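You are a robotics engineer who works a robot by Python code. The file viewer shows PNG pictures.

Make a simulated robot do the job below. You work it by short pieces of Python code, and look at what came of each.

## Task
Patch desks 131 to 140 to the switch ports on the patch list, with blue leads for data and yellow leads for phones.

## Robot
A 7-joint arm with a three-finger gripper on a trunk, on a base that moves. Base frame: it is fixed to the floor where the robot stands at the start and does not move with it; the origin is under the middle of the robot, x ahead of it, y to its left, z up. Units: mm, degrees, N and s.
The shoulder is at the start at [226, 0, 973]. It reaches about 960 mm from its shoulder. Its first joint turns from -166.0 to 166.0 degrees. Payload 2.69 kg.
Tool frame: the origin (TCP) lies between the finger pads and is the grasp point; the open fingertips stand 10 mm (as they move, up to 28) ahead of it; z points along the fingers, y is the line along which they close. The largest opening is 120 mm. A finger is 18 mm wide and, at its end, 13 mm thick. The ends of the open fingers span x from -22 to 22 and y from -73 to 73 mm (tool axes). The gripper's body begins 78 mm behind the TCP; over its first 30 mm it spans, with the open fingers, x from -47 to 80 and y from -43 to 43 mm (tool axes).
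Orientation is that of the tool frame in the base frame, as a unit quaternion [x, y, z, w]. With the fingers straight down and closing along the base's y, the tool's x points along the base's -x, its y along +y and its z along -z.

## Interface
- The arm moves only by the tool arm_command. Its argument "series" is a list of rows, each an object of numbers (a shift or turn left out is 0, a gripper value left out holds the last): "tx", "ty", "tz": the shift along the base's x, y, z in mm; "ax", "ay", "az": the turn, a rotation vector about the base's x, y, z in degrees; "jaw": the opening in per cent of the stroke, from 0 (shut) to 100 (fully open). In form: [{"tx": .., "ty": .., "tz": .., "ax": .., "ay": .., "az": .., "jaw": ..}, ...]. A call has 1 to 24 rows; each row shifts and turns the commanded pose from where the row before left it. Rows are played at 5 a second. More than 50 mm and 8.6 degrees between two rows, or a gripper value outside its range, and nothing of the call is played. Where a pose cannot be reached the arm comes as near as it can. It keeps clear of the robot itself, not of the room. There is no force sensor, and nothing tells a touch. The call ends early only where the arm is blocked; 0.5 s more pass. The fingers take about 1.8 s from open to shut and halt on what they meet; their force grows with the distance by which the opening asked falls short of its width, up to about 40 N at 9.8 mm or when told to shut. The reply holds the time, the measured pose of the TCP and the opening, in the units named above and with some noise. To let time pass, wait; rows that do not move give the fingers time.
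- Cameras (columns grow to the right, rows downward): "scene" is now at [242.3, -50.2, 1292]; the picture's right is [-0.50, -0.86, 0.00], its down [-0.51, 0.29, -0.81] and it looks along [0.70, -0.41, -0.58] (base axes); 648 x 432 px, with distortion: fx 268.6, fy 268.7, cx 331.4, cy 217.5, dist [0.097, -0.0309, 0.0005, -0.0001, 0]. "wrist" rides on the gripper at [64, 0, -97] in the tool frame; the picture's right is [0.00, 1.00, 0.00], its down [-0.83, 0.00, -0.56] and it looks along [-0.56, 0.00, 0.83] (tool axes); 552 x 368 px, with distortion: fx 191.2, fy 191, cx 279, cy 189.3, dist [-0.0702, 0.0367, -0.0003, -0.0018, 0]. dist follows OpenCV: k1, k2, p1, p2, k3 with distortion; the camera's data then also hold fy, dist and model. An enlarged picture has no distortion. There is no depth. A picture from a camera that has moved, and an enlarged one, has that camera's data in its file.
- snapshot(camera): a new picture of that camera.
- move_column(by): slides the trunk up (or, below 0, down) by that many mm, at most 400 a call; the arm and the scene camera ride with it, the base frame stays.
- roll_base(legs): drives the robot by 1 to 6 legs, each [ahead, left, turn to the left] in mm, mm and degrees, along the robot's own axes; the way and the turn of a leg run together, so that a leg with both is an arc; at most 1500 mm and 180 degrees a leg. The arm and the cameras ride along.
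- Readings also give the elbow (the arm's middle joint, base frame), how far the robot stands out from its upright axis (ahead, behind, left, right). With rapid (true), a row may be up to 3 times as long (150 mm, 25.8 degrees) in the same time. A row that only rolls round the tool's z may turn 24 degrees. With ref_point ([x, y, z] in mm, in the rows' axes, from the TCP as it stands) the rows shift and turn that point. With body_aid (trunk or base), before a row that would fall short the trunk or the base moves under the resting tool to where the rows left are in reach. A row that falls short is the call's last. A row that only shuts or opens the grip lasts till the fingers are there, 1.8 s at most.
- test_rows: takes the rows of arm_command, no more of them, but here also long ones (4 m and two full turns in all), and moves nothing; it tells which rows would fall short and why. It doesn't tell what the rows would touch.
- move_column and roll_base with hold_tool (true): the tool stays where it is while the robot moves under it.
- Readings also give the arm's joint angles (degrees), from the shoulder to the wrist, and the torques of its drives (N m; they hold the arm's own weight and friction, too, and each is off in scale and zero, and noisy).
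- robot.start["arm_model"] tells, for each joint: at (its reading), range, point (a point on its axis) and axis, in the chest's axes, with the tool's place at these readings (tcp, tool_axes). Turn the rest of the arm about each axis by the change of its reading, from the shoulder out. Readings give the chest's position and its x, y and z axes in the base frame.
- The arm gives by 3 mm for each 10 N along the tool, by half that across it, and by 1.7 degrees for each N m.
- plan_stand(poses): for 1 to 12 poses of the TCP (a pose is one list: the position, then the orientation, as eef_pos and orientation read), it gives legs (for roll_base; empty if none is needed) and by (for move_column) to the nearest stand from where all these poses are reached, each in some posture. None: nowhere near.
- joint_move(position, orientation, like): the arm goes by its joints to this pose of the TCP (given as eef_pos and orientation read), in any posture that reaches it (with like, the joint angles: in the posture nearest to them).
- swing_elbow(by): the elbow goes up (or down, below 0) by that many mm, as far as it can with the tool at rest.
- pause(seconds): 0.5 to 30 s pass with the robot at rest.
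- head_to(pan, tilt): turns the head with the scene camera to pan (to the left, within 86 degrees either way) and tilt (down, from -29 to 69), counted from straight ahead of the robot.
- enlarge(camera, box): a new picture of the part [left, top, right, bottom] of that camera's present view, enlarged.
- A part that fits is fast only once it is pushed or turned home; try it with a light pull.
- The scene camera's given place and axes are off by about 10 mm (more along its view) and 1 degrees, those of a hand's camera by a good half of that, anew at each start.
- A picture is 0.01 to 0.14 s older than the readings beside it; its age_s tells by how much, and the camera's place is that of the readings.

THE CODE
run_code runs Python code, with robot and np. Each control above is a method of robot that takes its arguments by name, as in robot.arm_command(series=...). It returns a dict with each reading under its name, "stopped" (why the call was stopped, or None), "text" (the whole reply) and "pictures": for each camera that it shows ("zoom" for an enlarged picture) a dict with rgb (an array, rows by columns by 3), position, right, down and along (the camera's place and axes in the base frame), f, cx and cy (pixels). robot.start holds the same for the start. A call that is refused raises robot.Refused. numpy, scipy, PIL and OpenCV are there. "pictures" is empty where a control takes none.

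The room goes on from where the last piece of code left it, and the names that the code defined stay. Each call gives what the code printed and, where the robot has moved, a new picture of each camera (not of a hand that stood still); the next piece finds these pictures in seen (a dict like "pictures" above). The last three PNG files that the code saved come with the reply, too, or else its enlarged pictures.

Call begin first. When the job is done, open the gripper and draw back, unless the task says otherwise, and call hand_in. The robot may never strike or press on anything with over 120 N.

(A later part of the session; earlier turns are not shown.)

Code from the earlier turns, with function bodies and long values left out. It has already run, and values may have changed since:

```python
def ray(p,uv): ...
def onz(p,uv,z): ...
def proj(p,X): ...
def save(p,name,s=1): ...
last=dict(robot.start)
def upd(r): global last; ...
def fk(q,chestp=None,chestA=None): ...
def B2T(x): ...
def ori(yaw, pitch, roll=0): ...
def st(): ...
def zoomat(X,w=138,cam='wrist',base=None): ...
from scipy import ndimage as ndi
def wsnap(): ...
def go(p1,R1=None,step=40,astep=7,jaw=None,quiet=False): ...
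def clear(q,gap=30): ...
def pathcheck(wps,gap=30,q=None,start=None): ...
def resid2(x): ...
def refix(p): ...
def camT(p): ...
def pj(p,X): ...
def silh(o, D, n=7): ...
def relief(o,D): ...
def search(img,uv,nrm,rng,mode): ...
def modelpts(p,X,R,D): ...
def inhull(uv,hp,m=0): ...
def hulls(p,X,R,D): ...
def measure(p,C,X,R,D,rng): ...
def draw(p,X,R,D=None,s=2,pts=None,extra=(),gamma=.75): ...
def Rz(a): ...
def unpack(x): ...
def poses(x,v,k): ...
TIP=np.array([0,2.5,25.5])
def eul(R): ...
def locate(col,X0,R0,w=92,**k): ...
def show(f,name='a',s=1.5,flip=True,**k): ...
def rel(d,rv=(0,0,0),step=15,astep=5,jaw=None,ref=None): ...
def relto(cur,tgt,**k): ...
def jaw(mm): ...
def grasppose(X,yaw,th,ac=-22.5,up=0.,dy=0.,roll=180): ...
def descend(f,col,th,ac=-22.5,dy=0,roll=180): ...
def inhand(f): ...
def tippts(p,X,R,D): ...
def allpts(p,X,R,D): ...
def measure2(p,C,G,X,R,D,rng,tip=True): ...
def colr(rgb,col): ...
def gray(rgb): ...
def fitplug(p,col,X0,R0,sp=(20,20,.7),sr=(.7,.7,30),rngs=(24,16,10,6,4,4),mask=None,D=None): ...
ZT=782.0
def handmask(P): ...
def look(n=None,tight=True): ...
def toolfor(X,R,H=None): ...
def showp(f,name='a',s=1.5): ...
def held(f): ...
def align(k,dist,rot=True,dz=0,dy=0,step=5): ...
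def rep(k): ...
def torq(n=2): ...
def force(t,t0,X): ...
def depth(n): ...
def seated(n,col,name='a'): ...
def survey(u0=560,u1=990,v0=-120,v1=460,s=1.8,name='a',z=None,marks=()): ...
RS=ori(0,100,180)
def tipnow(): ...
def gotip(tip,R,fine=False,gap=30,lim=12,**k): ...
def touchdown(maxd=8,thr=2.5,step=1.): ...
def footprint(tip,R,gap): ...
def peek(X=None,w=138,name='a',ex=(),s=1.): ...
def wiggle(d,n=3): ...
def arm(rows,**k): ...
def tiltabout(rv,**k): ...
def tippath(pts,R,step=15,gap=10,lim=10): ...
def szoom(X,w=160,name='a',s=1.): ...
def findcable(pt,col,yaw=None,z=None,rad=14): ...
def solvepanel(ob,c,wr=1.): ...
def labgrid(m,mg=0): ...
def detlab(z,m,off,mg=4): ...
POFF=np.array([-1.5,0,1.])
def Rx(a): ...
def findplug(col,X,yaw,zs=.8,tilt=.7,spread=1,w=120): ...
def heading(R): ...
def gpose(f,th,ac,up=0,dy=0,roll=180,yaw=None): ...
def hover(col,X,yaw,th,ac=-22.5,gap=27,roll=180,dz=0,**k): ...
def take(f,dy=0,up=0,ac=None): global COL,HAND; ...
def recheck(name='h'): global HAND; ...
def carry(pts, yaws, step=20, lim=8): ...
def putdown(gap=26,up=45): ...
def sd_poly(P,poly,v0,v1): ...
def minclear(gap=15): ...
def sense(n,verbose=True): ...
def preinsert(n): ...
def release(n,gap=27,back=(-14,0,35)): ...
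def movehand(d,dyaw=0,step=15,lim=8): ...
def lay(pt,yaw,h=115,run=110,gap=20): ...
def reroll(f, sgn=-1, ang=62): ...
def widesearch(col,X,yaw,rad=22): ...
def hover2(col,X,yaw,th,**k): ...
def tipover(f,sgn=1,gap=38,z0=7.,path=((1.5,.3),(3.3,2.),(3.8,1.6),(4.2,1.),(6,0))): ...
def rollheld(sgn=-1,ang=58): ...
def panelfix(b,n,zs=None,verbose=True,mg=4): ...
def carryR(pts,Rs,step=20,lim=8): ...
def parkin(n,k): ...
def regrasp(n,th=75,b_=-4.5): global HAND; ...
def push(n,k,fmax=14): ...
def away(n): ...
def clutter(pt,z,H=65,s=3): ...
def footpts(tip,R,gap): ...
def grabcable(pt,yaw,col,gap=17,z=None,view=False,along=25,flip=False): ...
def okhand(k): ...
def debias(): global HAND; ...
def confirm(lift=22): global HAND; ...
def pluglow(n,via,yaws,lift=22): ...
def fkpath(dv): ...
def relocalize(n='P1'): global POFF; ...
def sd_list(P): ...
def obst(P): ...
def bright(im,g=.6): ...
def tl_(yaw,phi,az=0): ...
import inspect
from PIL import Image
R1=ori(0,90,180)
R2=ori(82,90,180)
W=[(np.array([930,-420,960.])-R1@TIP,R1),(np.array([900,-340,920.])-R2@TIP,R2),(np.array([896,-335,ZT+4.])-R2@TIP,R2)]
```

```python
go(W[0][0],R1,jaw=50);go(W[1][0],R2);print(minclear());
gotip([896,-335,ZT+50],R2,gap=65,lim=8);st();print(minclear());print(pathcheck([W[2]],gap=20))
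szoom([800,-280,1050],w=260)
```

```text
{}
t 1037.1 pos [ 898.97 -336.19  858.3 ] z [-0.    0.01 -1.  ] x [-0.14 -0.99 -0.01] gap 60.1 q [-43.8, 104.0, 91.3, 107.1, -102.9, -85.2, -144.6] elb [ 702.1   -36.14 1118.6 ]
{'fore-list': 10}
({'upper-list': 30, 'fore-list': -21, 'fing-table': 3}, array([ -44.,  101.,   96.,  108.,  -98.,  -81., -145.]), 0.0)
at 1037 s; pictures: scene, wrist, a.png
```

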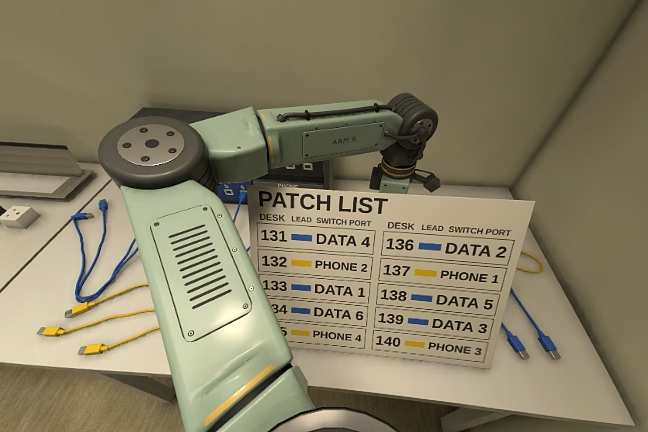

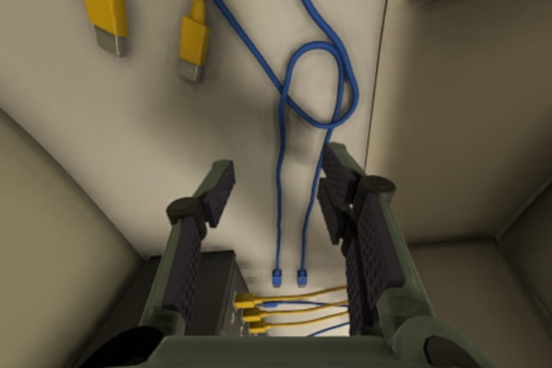

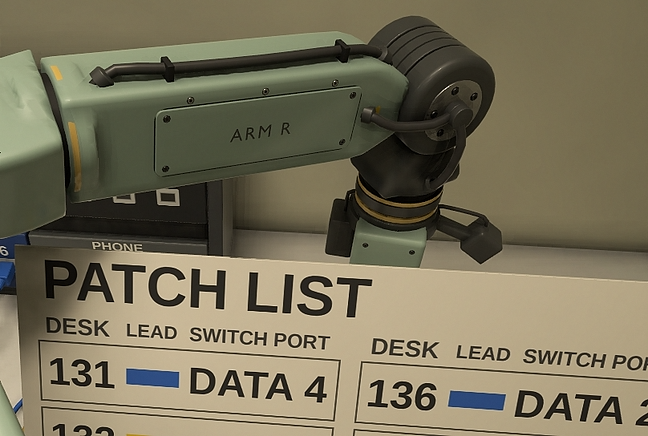

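```python
rel([0,0,40]);r=robot.move_column(by=150,hold_tool=True);upd(r);print(r['stopped']);st();print(minclear());print(pathcheck([W[2]],gap=20));print(B2T(fk(last['joint angles'])[2])[1])
Image.fromarray(wsnap()['rgb']).save('a.png')
```

```text
None
t 1038.6 pos [ 900.66 -335.04  898.7 ] z [-0.    0.01 -1.  ] x [-0.14 -0.99 -0.01] gap 60.1 q [-44.2, 106.5, 87.7, 105.8, -106.4, -88.1, -143.7] elb [ 699.26  -34.3  1139.  ]
{'fore-list': 37}
({'upper-list': 30, 'fore-list': -21, 'fing-table': 3}, array([ -44.,  100.,   96.,  108.,  -98.,  -81., -146.]), 0.0)
[ 427.07 -250.92 1035.2 ]
at 1039 s; pictures: scene, wrist, a.png
```

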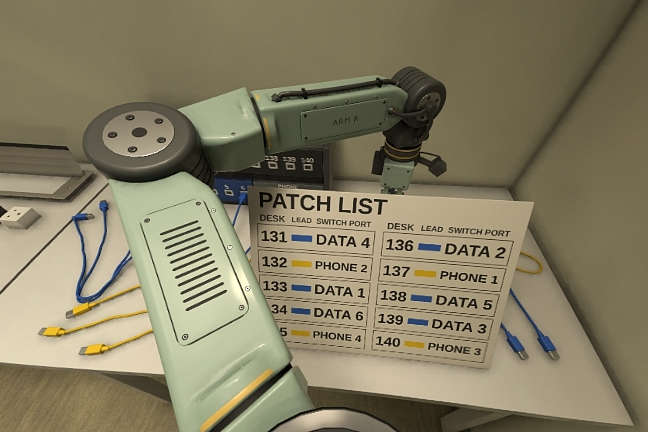

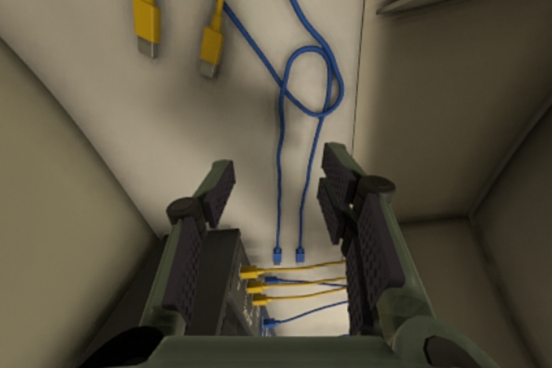

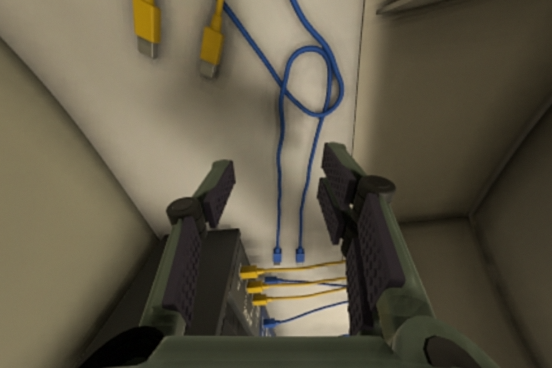

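```python
upd(robot.swing_elbow(by=140));st();print(minclear())
rel([0,0,-20]);st();upd(robot.pause(seconds=1));st();rel([0,0,-20]);st();print(minclear());print(pathcheck([W[2]],gap=20))
Image.fromarray(wsnap()['rgb']).save('a.png')
```

```text
t 1039.7 pos [ 900.37 -335.38  898.7 ] z [-0.    0.01 -1.  ] x [-0.14 -0.99 -0.01] gap 60.1 q [-42.6, 123.3, 101.4, 105.8, -120.4, -72.4, -136.9] elb [ 672.07  -71.19 1229.2 ]
{}
t 1040.5 pos [ 898.74 -335.63  877.5 ] z [-0.    0.01 -1.  ] x [-0.14 -0.99 -0.01] gap 60.1 q [-42.8, 119.2, 100.9, 106.8, -116.0, -73.0, -139.2] elb [ 684.4   -61.32 1205.5 ]
t 1041.5 pos [ 898.51 -335.62  877.9 ] z [-0.    0.01 -1.  ] x [-0.14 -0.99 -0.01] gap 60.1 q [-42.8, 119.3, 100.9, 106.8, -116.0, -73.0, -139.2] elb [ 682.91  -62.16 1208.2 ]
t 1042.5 pos [ 898.83 -335.59  856.9 ] z [-0.    0.01 -1.  ] x [-0.14 -0.99 -0.01] gap 60.1 q [-42.7, 114.8, 100.2, 107.3, -111.5, -74.2, -141.3] elb [ 693.87  -52.65 1180.9 ]
{'fore-list': 38}
({'fore-list': 8, 'fing-table': 3}, array([ -42.,  112.,  105.,  108., -107.,  -70., -143.]), 0.0)
at 1042 s; pictures: scene, wrist, a.png
```

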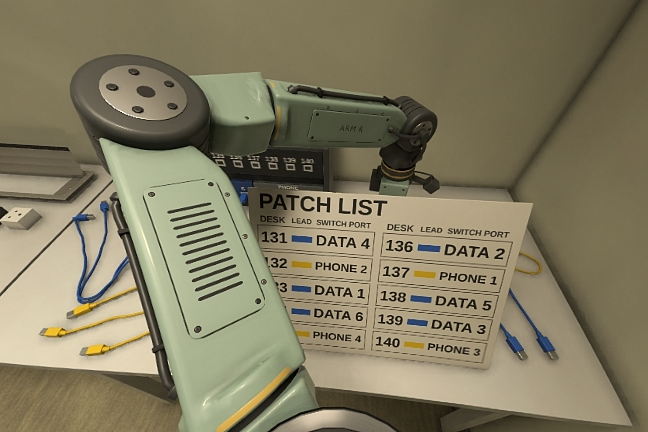

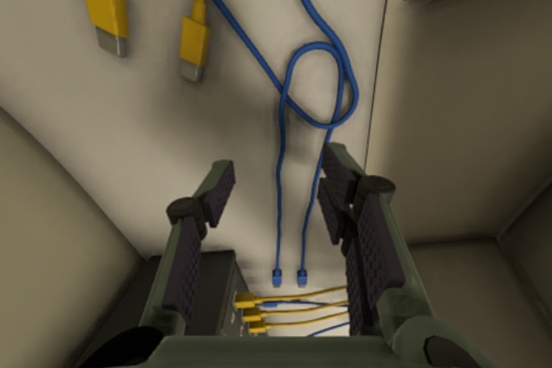

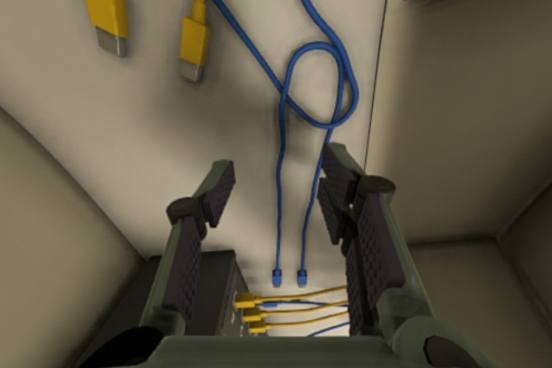

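```python
def listclear(): 
    c=clear(last['joint angles'],15);return min(c['fore-list'],c['upper-list'])
def elbowup(th=45):
    if listclear()<th and last['joint angles'][1]<121: upd(robot.swing_elbow(by=120))
    return round(listclear())
def grabcable(pt,yaw,col,gap=17,z=None,view=False,along=25,flip=False):
    R=ori(yaw,90,180);zz=ZT if z is None else z;pt=np.array(pt,float);H=65;s=3
    elbowup();gotip([pt[0],pt[1],zz+45],R,jaw=70,gap=85,lim=8);elbowup();robot.pause(seconds=.8)
    im,m,D,tl=clutter(pt,zz+3);dt=ndi.distance_transform_edt(m[col])/s
    ii,jj=np.nonzero((dt>1.4)&(dt<3.6)&(dt>=ndi.maximum_filter(dt,5)-.3));Q=np.c_[pt[0]+H-(ii+.5)/s,pt[1]+H-(jj+.5)/s];best=None;d0=Rz(yaw)[:2,0]
    for c in Q[::3]:
        al,la=(c-pt)@d0,abs(np.cross(np.r_[d0,0],np.r_[c-pt,0])[2])
        if abs(al)>along or la>7+.3*abs(al): continue
        N=Q[np.linalg.norm(Q-c,axis=1)<9];c2=N.mean(0);d=np.linalg.svd(N-c2,full_matrices=False)[2][0];a=np.degrees(np.arctan2(d[1],d[0]));a=yaw+(a-yaw+90)%180-90
        if abs(a-yaw)>35: continue
        sc=min(D(footpts([c2[0],c2[1],0],ori(a,90,180),gap)).min(),3.5)-.03*np.linalg.norm(c2-pt)
        if best is None or sc>best[0]: best=(sc,c2,a,D(footpts([c2[0],c2[1],0],ori(a,90,180),gap)).min())
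    print('cable',best)
    if best is None or best[3]<1: save(im,'g',1.5);print('NO ROOM');return False
    _,c,a,_=best;R=ori(a,90,180)
    relto(tl,(np.array([c[0],c[1],zz+22])-R@TIP,R),jaw=gap/1.2);jaw(gap);e1=elbowup();robot.pause(seconds=.5);c,a2,tl=findcable(c,col,a,zz+3,rad=8);relto(tl,(np.array([c[0],c[1],zz+4])-R@TIP,R),step=6)
    e2=round(listclear());e3=elbowup();touchdown(maxd=8,thr=3.5);rel([0,0,.5]);jaw(0);print('gap',last['finger_gap'],'listclear',e1,e2,e3,round(listclear()))
    return last['finger_gap']>2.3
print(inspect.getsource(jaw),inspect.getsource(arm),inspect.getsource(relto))
ok=grabcable([898,-325],82,'b',along=18);st();szoom([800,-230,1050],w=260)
```

```text
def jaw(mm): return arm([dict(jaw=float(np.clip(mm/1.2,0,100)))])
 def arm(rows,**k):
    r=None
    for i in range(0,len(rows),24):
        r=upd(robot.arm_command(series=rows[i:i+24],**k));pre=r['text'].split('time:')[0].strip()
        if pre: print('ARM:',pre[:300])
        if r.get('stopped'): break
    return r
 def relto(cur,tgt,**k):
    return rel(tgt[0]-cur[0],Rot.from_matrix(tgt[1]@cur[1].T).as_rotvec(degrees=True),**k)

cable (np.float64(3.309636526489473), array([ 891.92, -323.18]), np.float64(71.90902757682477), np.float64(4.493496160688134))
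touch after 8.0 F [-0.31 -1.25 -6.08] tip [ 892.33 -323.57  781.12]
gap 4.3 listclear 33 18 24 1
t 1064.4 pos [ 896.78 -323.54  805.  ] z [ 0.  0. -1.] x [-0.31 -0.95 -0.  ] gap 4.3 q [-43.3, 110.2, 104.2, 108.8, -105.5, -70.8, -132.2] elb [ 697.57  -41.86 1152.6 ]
at 1064 s; pictures: scene, wrist, a.png
```

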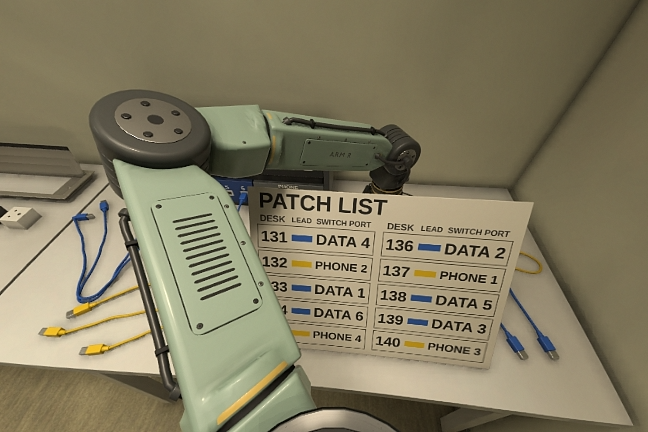

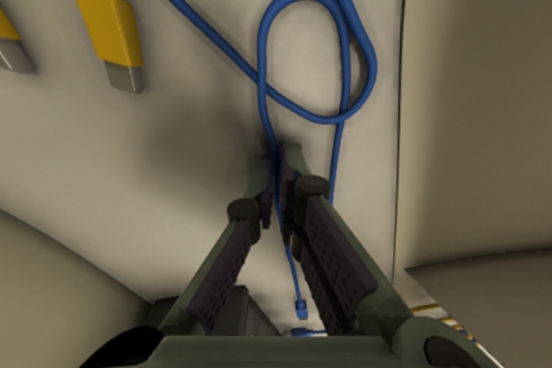

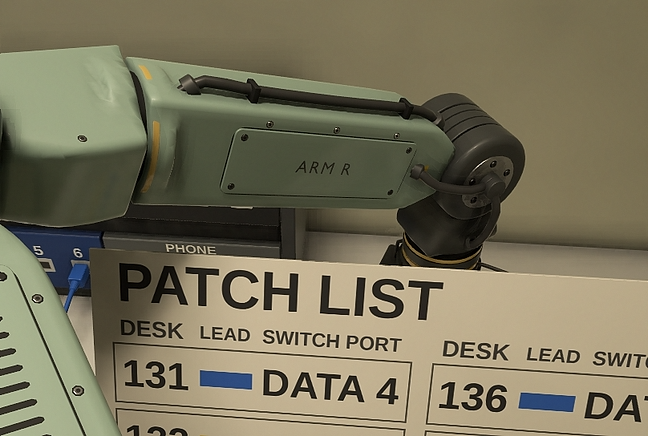

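```python
rel([0,0,50],step=17);print(listclear());elbowup();rel([0,0,110],step=16);st();print(minclear())
Image.fromarray(wsnap()['rgb']).resize((1104,736)).save('a.png')
```

```text
19.102842656243638
t 1068.9 pos [ 897.68 -323.38  965.  ] z [ 0.  0. -1.] x [-0.31 -0.95 -0.  ] gap 4.3 q [-45.9, 109.3, 80.7, 102.8, -110.9, -94.3, -131.2] elb [ 690.63  -34.69 1159.5 ]
{}
at 1069 s; pictures: scene, wrist, a.png
```

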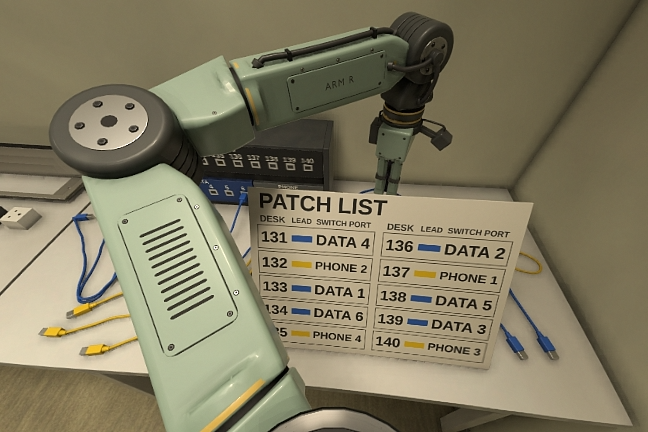

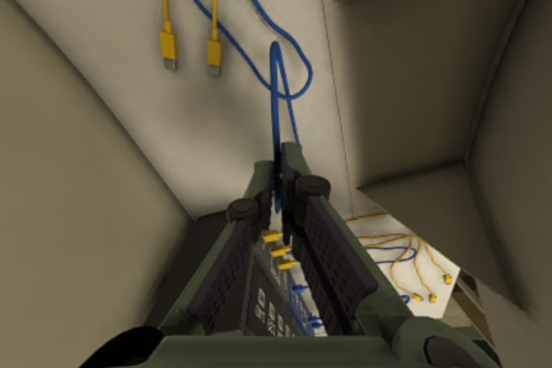

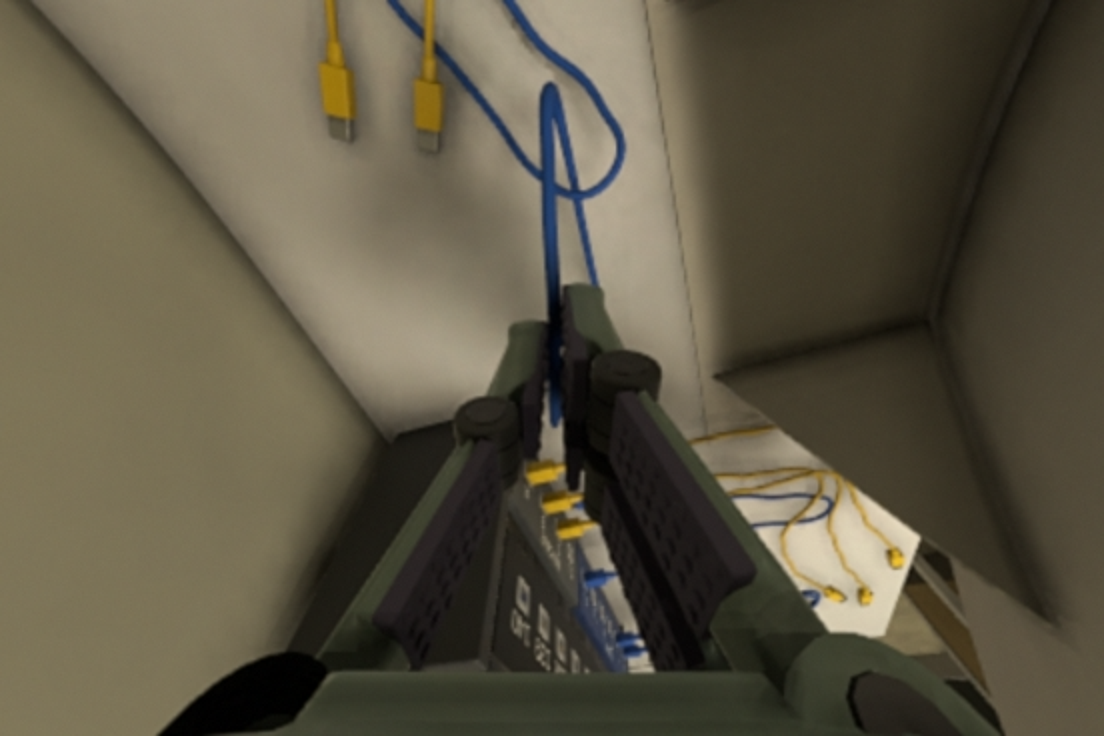

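```python
tippath([[895,-390,1060],[895,-410,1140]],[ori(72,90,180),tl_(72,20)],step=15);st();print(minclear())
Image.fromarray(wsnap()['rgb']).resize((1104,736)).save('a.png')
```

```text
t 1072.7 pos [ 887.91 -412.29 1166.  ] z [ 0.34 -0.   -0.94] x [-0.29 -0.95 -0.11] gap 4.3 q [-35.3, 121.7, 62.4, 94.0, -106.5, -104.3, -139.5] elb [ 688.54 -102.99 1237.7 ]
{}
at 1073 s; pictures: scene, wrist, a.png
```

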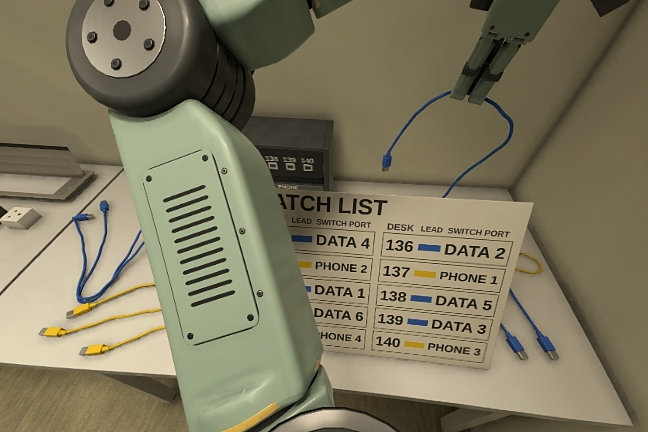

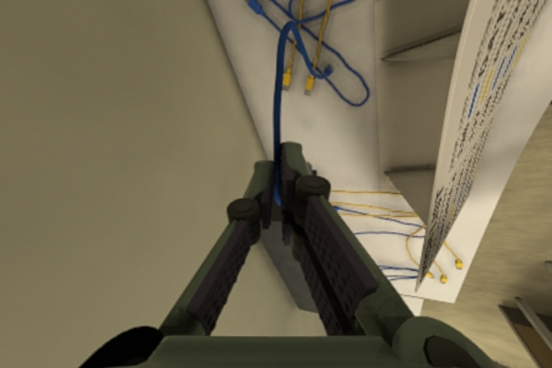

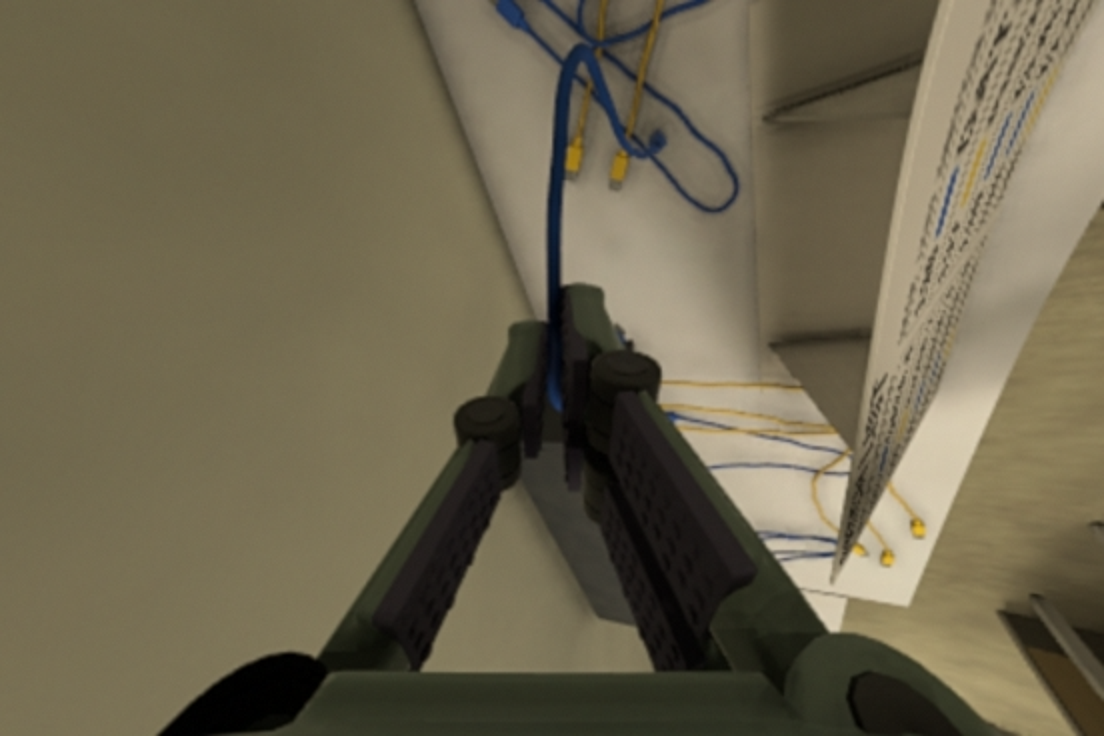

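```python
tippath([[900,-410,1250],[900,-200,1250],[890,-20,1250]],[tl_(72,40),tl_(72,40),tl_(72,40)],step=22);robot.pause(seconds=1);st();print(minclear())
Image.fromarray(wsnap()['rgb']).resize((1104,736)).save('a.png')
```

```text
t 1078.6 pos [ 876.59  -18.78 1271.8 ] z [ 0.64 -0.   -0.77] x [-0.24 -0.95 -0.19] gap 4.3 q [-76.9, 106.6, 37.1, 89.1, -94.6, -104.2, -92.9] elb [ 525.92   72.03 1166.3 ]
{}
at 1081 s; pictures: scene, wrist, a.png
```

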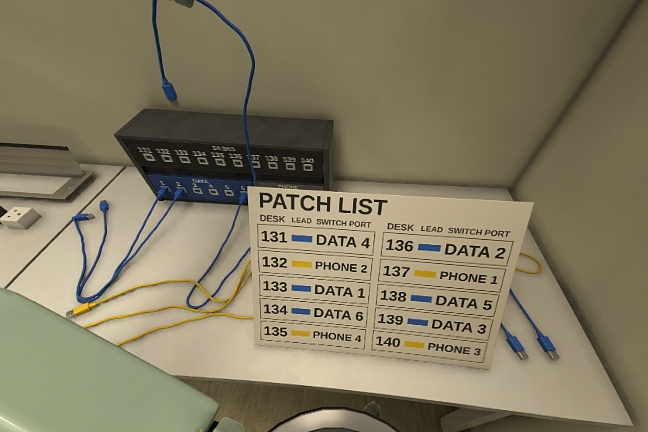

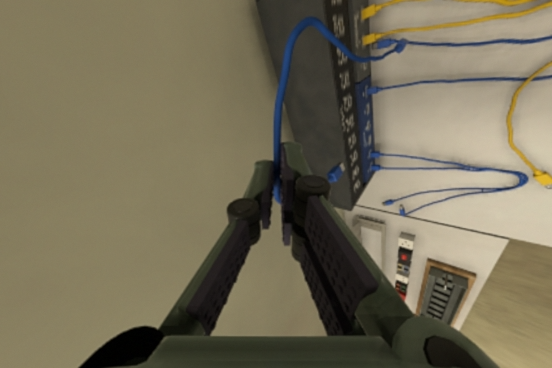

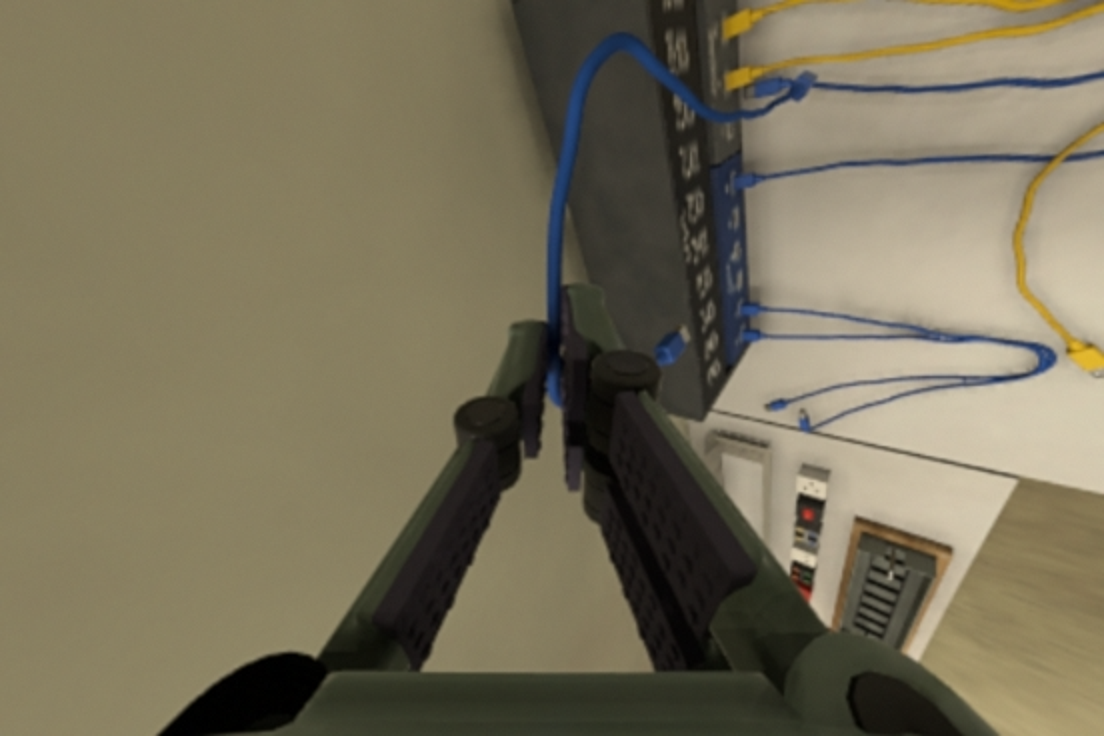

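```python
upd(robot.roll_base(legs=[[-60,270,0]]));robot.pause(seconds=1.5);st();print(B2T(fk(last['joint angles'])[2])[1])
upd(robot.head_to(pan=15,tilt=48))
Image.fromarray(wsnap()['rgb']).resize((1104,736)).save('a.png')
```

```text
t 1084.0 pos [ 816.15  257.69 1270.3 ] z [ 0.64 -0.   -0.77] x [-0.24 -0.95 -0.2 ] gap 4.3 q [-77.0, 106.6, 37.1, 89.2, -94.6, -104.2, -93.0] elb [ 466.79  345.9  1165.2 ]
[ 367.21   24.95 1035.32]
at 1087 s; pictures: scene, wrist, a.png
```

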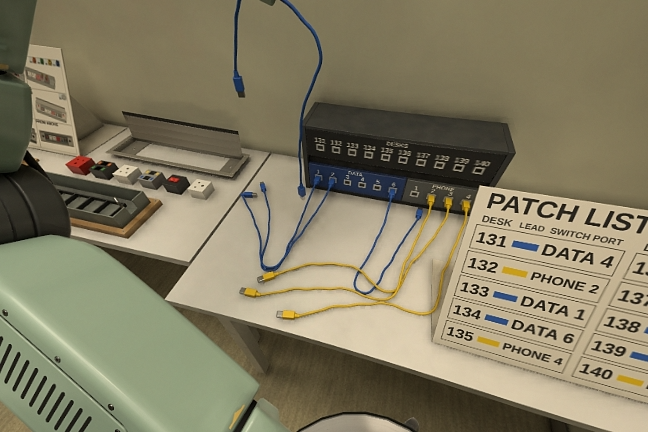

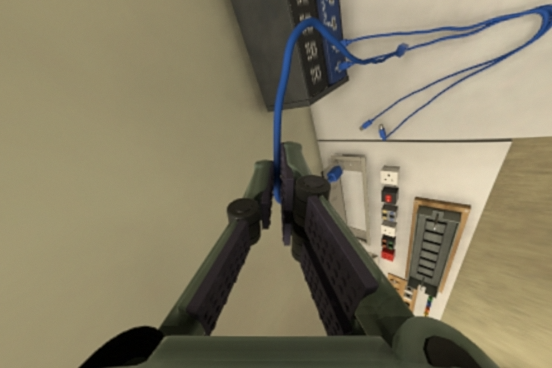

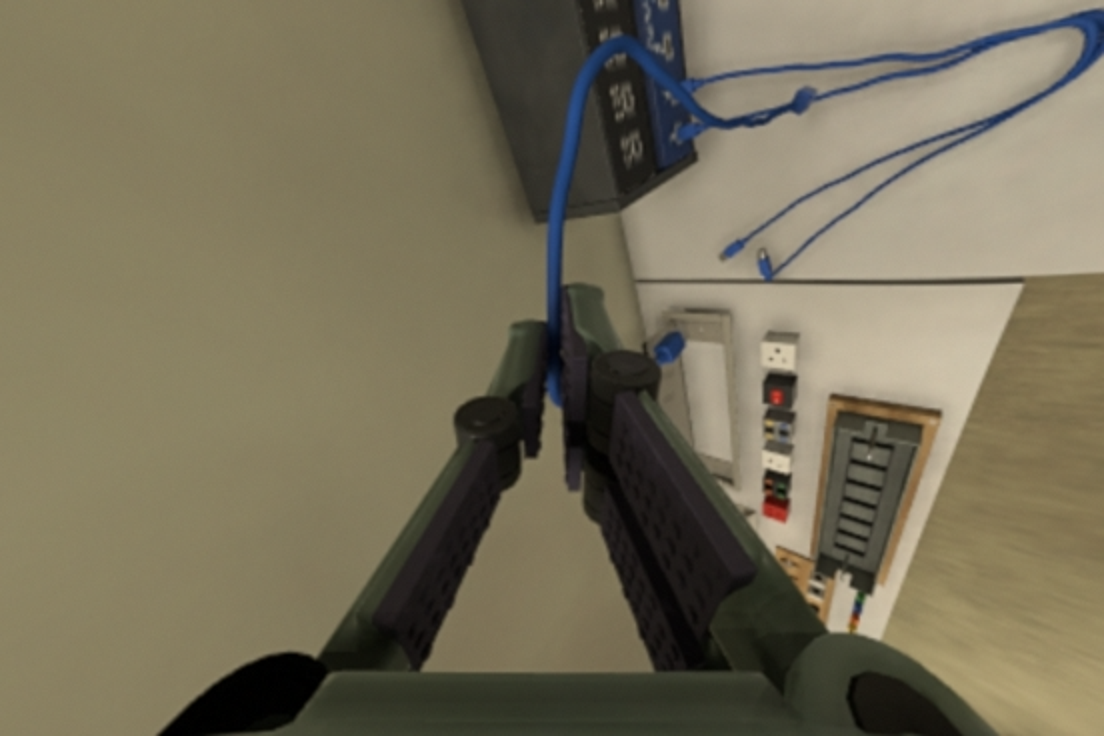

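```python
tippath([[800,300,1245],[790,370,1220]],[tl_(30,40),tl_(0,35)],step=18);robot.pause(seconds=2);st();print(minclear())
upd(robot.head_to(pan=25,tilt=40))
Image.fromarray(wsnap()['rgb']).resize((1104,736)).save('a.png')
```

```text
t 1090.8 pos [ 775.95  367.51 1241.4 ] z [ 0.57 -0.01 -0.82] x [-0.82 -0.   -0.57] gap 4.3 q [-86.9, 106.0, 41.7, 80.3, -99.5, -104.3, -4.7] elb [ 410.59  362.54 1157.9 ]
{}
at 1095 s; pictures: scene, wrist, a.png
```

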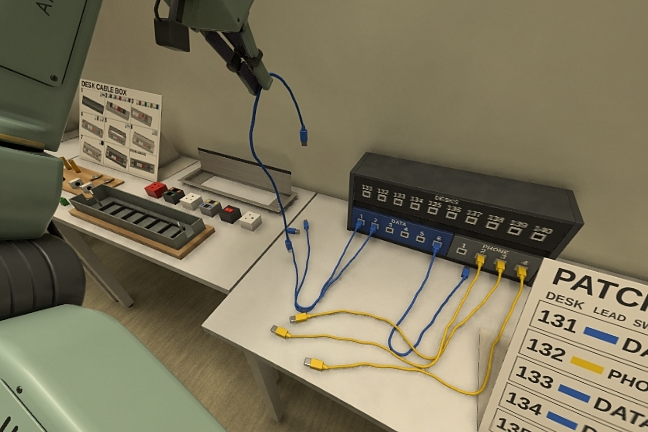

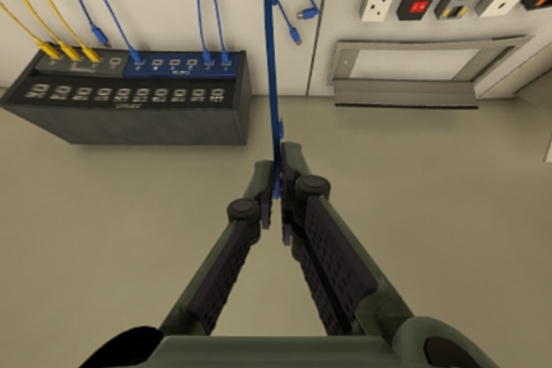

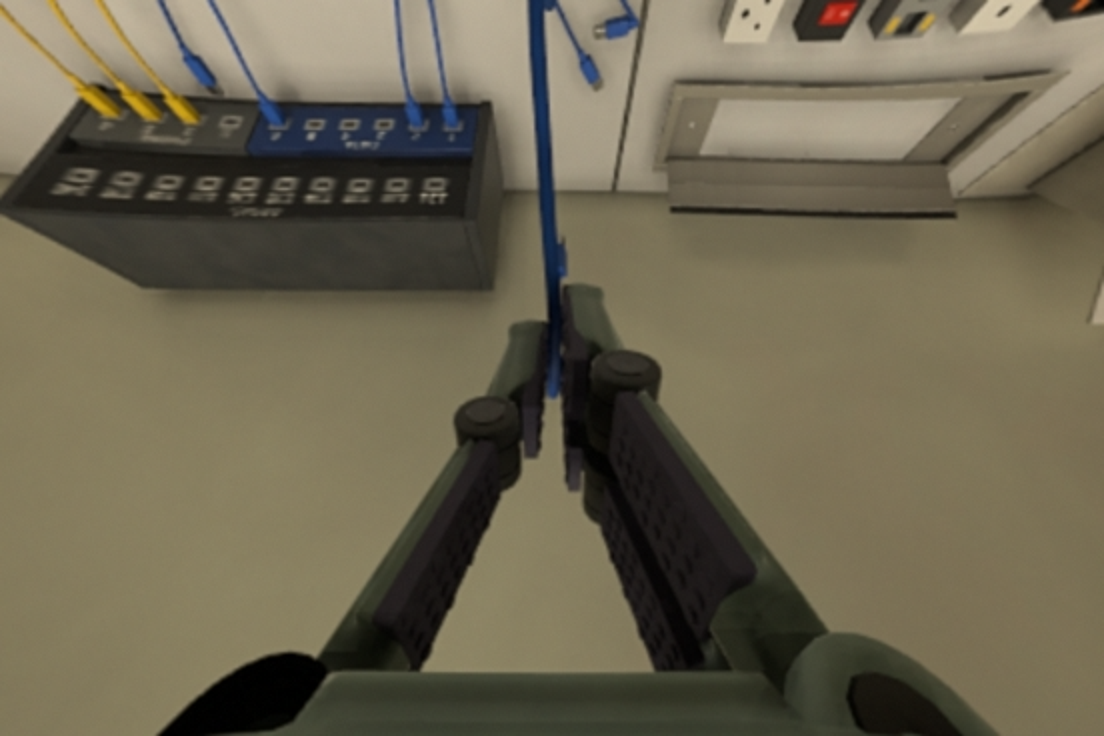

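```python
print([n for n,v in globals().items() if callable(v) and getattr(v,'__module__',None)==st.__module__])
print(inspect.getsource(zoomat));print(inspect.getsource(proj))
z=szoom([820,370,850],w=130)
```

```text
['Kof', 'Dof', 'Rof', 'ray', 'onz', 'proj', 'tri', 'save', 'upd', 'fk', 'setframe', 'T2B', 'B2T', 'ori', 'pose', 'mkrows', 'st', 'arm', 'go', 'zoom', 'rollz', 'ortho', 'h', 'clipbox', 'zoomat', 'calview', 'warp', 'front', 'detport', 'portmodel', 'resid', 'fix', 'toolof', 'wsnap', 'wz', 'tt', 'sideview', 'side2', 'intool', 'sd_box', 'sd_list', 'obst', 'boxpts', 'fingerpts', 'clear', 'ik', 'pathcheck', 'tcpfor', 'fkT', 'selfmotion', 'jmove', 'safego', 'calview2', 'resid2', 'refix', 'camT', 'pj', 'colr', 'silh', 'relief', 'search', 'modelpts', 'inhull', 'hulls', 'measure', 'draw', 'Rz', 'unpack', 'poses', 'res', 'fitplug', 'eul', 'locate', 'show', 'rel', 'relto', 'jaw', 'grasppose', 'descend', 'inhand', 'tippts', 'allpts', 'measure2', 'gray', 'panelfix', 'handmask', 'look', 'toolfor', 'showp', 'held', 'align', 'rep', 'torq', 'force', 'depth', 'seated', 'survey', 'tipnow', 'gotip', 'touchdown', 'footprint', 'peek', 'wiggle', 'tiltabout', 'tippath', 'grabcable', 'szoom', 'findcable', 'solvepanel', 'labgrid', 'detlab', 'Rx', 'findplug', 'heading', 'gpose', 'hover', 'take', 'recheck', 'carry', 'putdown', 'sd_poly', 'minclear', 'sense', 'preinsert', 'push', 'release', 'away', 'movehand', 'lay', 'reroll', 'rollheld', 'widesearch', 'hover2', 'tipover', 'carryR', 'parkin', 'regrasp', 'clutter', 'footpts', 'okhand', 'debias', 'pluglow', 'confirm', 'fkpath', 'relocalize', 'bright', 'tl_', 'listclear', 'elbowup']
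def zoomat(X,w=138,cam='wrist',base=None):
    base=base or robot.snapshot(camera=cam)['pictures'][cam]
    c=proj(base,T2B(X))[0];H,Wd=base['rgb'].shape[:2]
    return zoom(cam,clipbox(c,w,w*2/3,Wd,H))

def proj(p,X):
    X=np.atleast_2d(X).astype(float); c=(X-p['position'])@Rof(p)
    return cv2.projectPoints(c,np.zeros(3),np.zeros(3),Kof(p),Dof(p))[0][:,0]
at 1095 s; pictures: a.png
```

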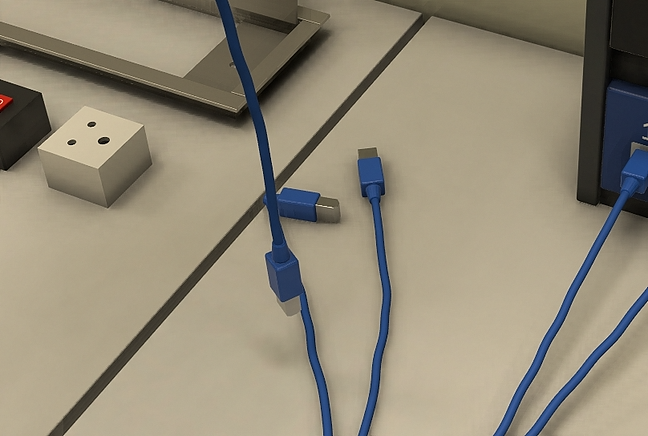

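```python
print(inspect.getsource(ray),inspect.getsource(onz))
def onplane(p,px,ax,val):
    d=B2T(ray(p,px));o=B2T(p['position']);d=d.reshape(-1);return o+d*(val-o[ax])/d[ax]
print(onplane(z,(291,314),1,368),onplane(z,(280,352),2,ZT))
Image.fromarray(z['rgb']).resize((100,66)).save('a.png')
```

```text
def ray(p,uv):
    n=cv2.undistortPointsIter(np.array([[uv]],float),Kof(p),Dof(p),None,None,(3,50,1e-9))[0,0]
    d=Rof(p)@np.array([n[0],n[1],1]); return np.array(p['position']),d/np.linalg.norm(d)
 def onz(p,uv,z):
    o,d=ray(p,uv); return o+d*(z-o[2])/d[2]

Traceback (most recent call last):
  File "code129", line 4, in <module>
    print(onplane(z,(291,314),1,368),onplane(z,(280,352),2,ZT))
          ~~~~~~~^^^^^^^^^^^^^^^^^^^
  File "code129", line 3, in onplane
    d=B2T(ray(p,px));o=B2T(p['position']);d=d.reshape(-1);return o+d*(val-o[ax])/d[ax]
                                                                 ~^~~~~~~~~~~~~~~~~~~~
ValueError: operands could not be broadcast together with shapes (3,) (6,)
at 1095 s; pictures: none, as the robot has not moved
```

```python
def onplane(p,px,ax,val):
    o,d=ray(p,px);o=B2T(o);d=B2T(d);return o+d*(val-o[ax])/d[ax]
print(onplane(z,(291,314),1,368),onplane(z,(280,352),2,ZT),tipnow()[0])
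```

```text
[779.   368.   818.09] [779.49 379.45 782.  ] [ 789.35  369.11 1219.47]
at 1095 s; pictures: none, as the robot has not moved
```

```python
tippath([[772,425,1205],[772,425,1183],[764,365,1158],[752,285,1078],[745,205,990]],[tl_(0,35),tl_(0,32),tl_(0,28),tl_(0,15),tl_(0,5)],step=12);robot.pause(seconds=1);st();print(minclear())
z=szoom([780,300,800],w=240)
```

```text
t 1102.4 pos [ 742.61  203.07 1015.4 ] z [ 0.1  0.  -1. ] x [-1.   0.  -0.1] gap 4.3 q [-87.2, 104.9, 65.6, 114.4, -111.4, -100.5, -32.9] elb [ 414.36  366.96 1144.6 ]
{}
at 1104 s; pictures: scene, wrist, a.png
```

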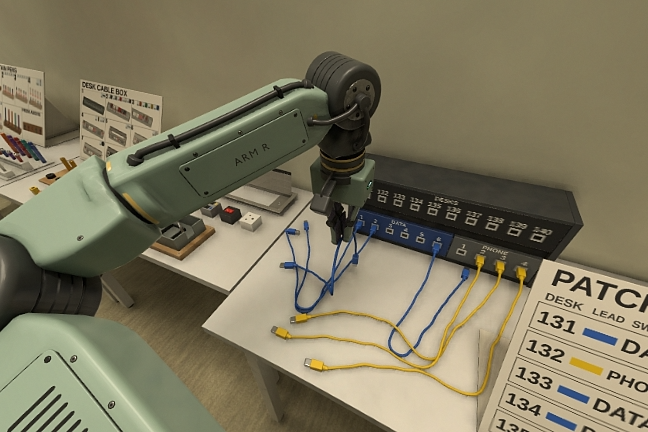

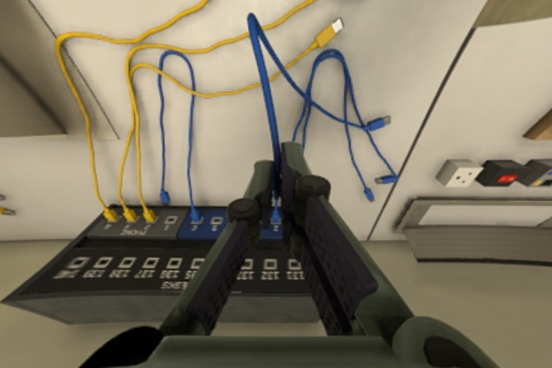

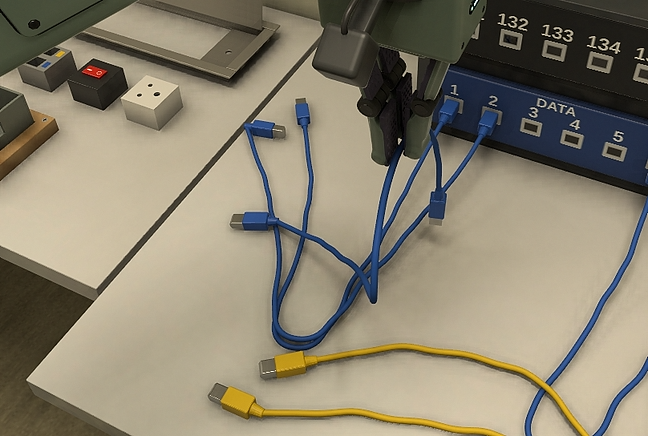

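```python
R0=ori(0,90,180)
tippath([[770,150,935],[775,135,890],[735,133,835],[700,133,ZT+11]],R0,step=10);robot.pause(seconds=.5)
z=szoom([820,220,800],w=260,name='b')
jaw(20);rel([0,0,60]);gotip([770,170,975],RS,jaw=100,gap=120);relocalize();print(POFF);p=survey()
```

```text
panel d [-0.58  0.16  2.54 -0.21 -0.11  0.11] ['LD6', 'P1', 'LP1', 'LP2', 'P1', 'LP1', 'LP2', 'LD2', 'D3', 'LD3', 'D4', 'LD4', 'D5', 'LD5', 'LD6', 'P1', 'LP1'] err 0.21 0.11
[-0.58  0.16  2.54]
at 1115 s; pictures: scene, wrist, b.png, a.png
```

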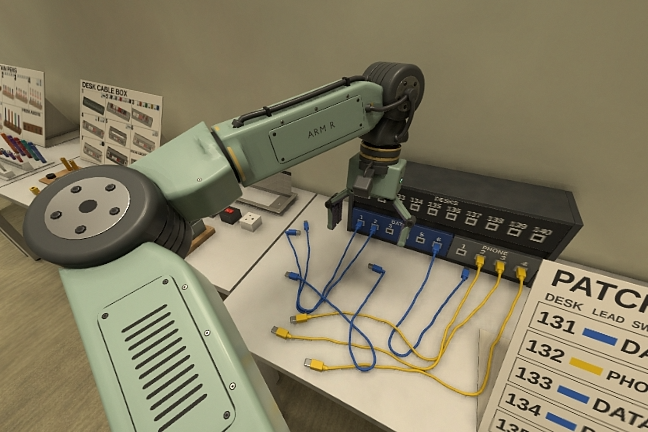

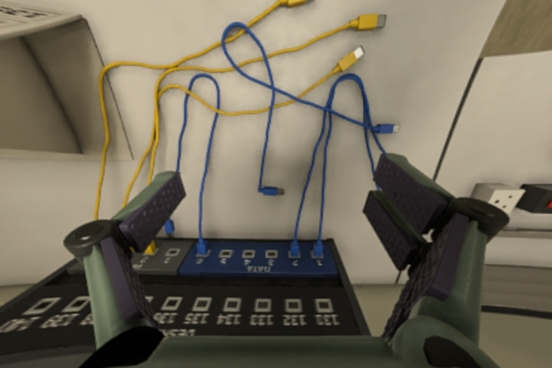

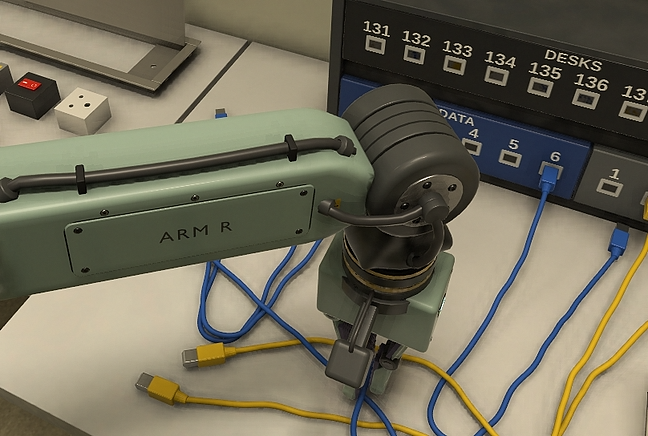

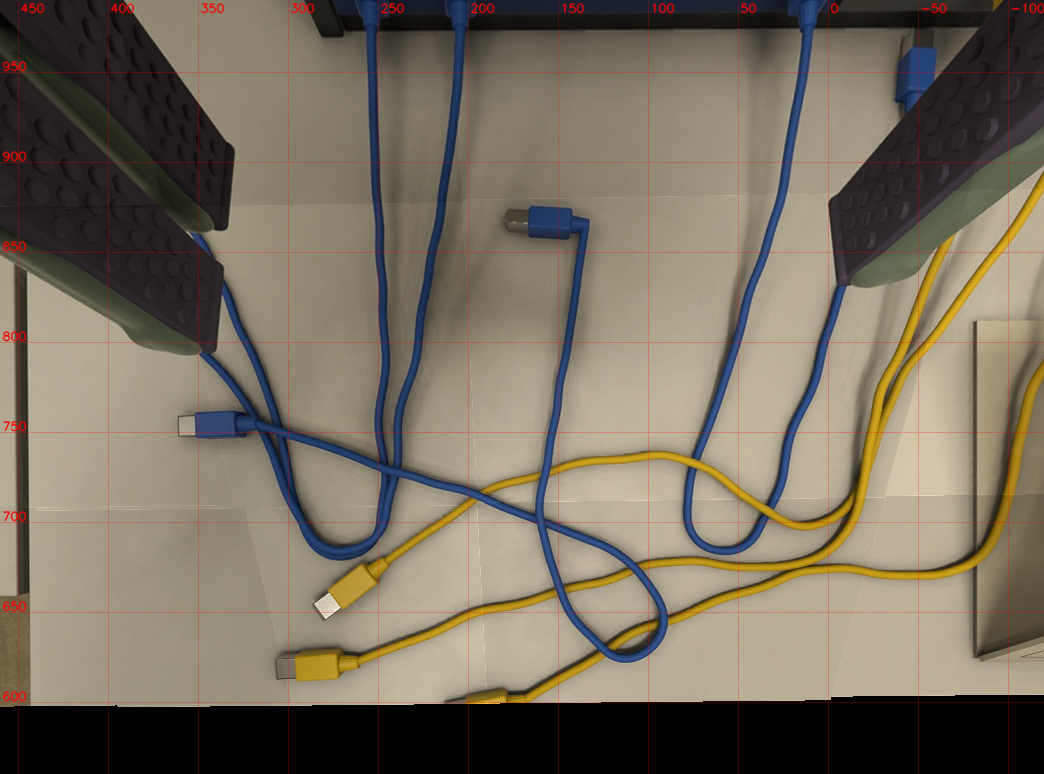

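```python
f=hover2('b',[867,178],88,90,ac=-11);print(f['X'],f['side'],f['good'],eul(f['R']))
```

```text
found [865.12 163.8  788.83] ypr [86.09 -0.04 89.81] good flat 0.11 side 0.73
[865.12 163.8  788.83] True 0.7272727272727273 [86.09 -0.04 89.81]
at 1120 s; pictures: scene, wrist, h.png
```

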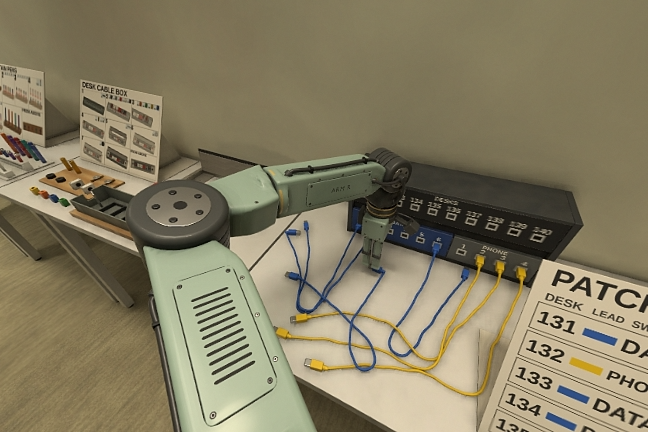

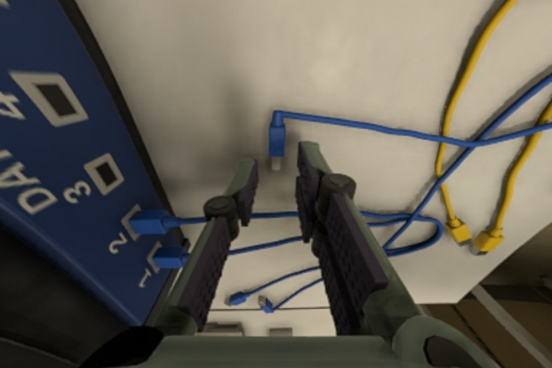

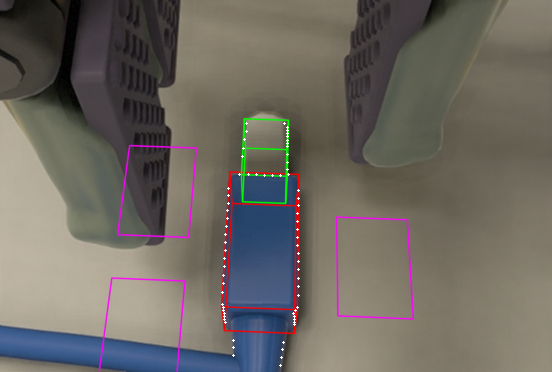

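```python
rel([0,0,30]);ok=grabcable([800,145],-6,'b');print(ok)
if ok:
    movehand([10,-10,95],0);robot.pause(seconds=1);z=szoom([860,135,840],w=110,name='b');peek(tipnow()[0]+[50,0,-50],w=150)
```

```text
cable (np.float64(3.476324444439296), array([799.72, 144.26]), np.float64(-9.260534655675087), np.float64(5.340718795817487))
touch after 7.0 F [ 0.07 -0.22 -4.69] tip [799.57 146.43 780.88]
gap 3.3 listclear 172 170 170 171
True
at 1139 s; pictures: scene, wrist, b.png, a.png
```

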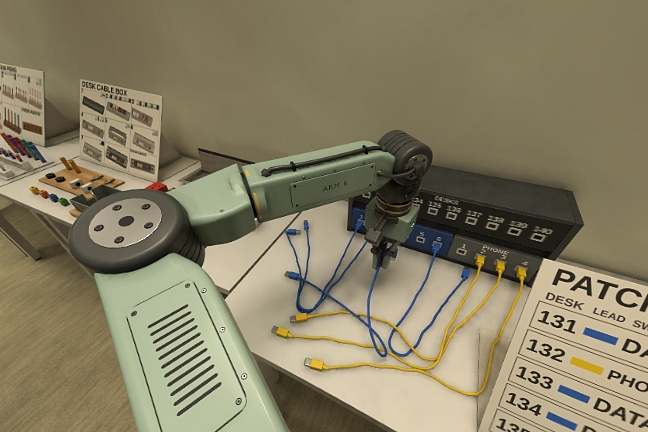

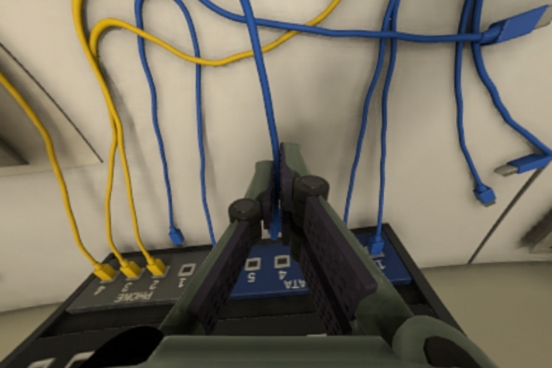

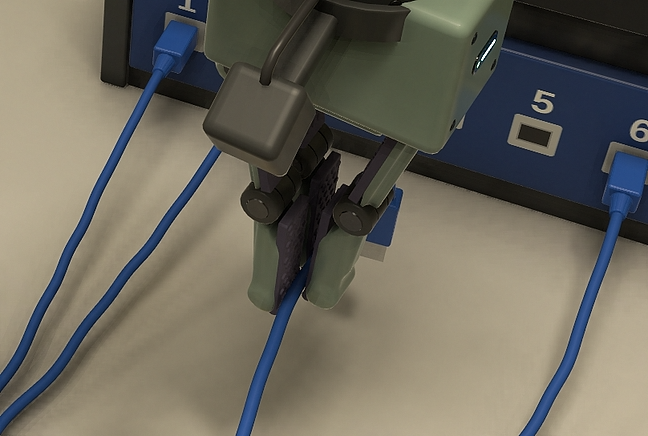

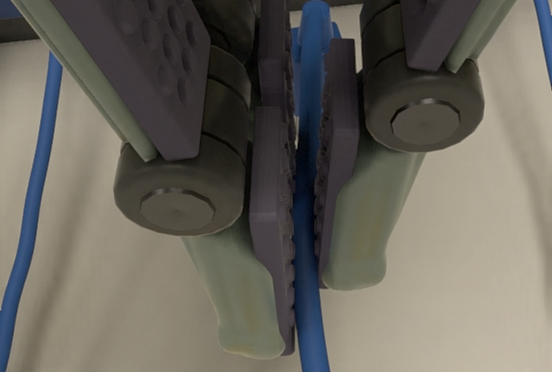

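```python
lay([790,132],0,h=62,run=75)
f=hover2('b',[890,132],0,77);print(f['X'],f['side'],f['good'],eul(f['R']))
```

```text
found [881.46 126.24 787.2 ] ypr [ 8.9   0.07 -0.38] good flat 0.75 side 0.44
[881.46 126.24 787.2 ] False 0.75 [ 8.9   0.07 -0.38]
at 1146 s; pictures: scene, wrist, h.png
```

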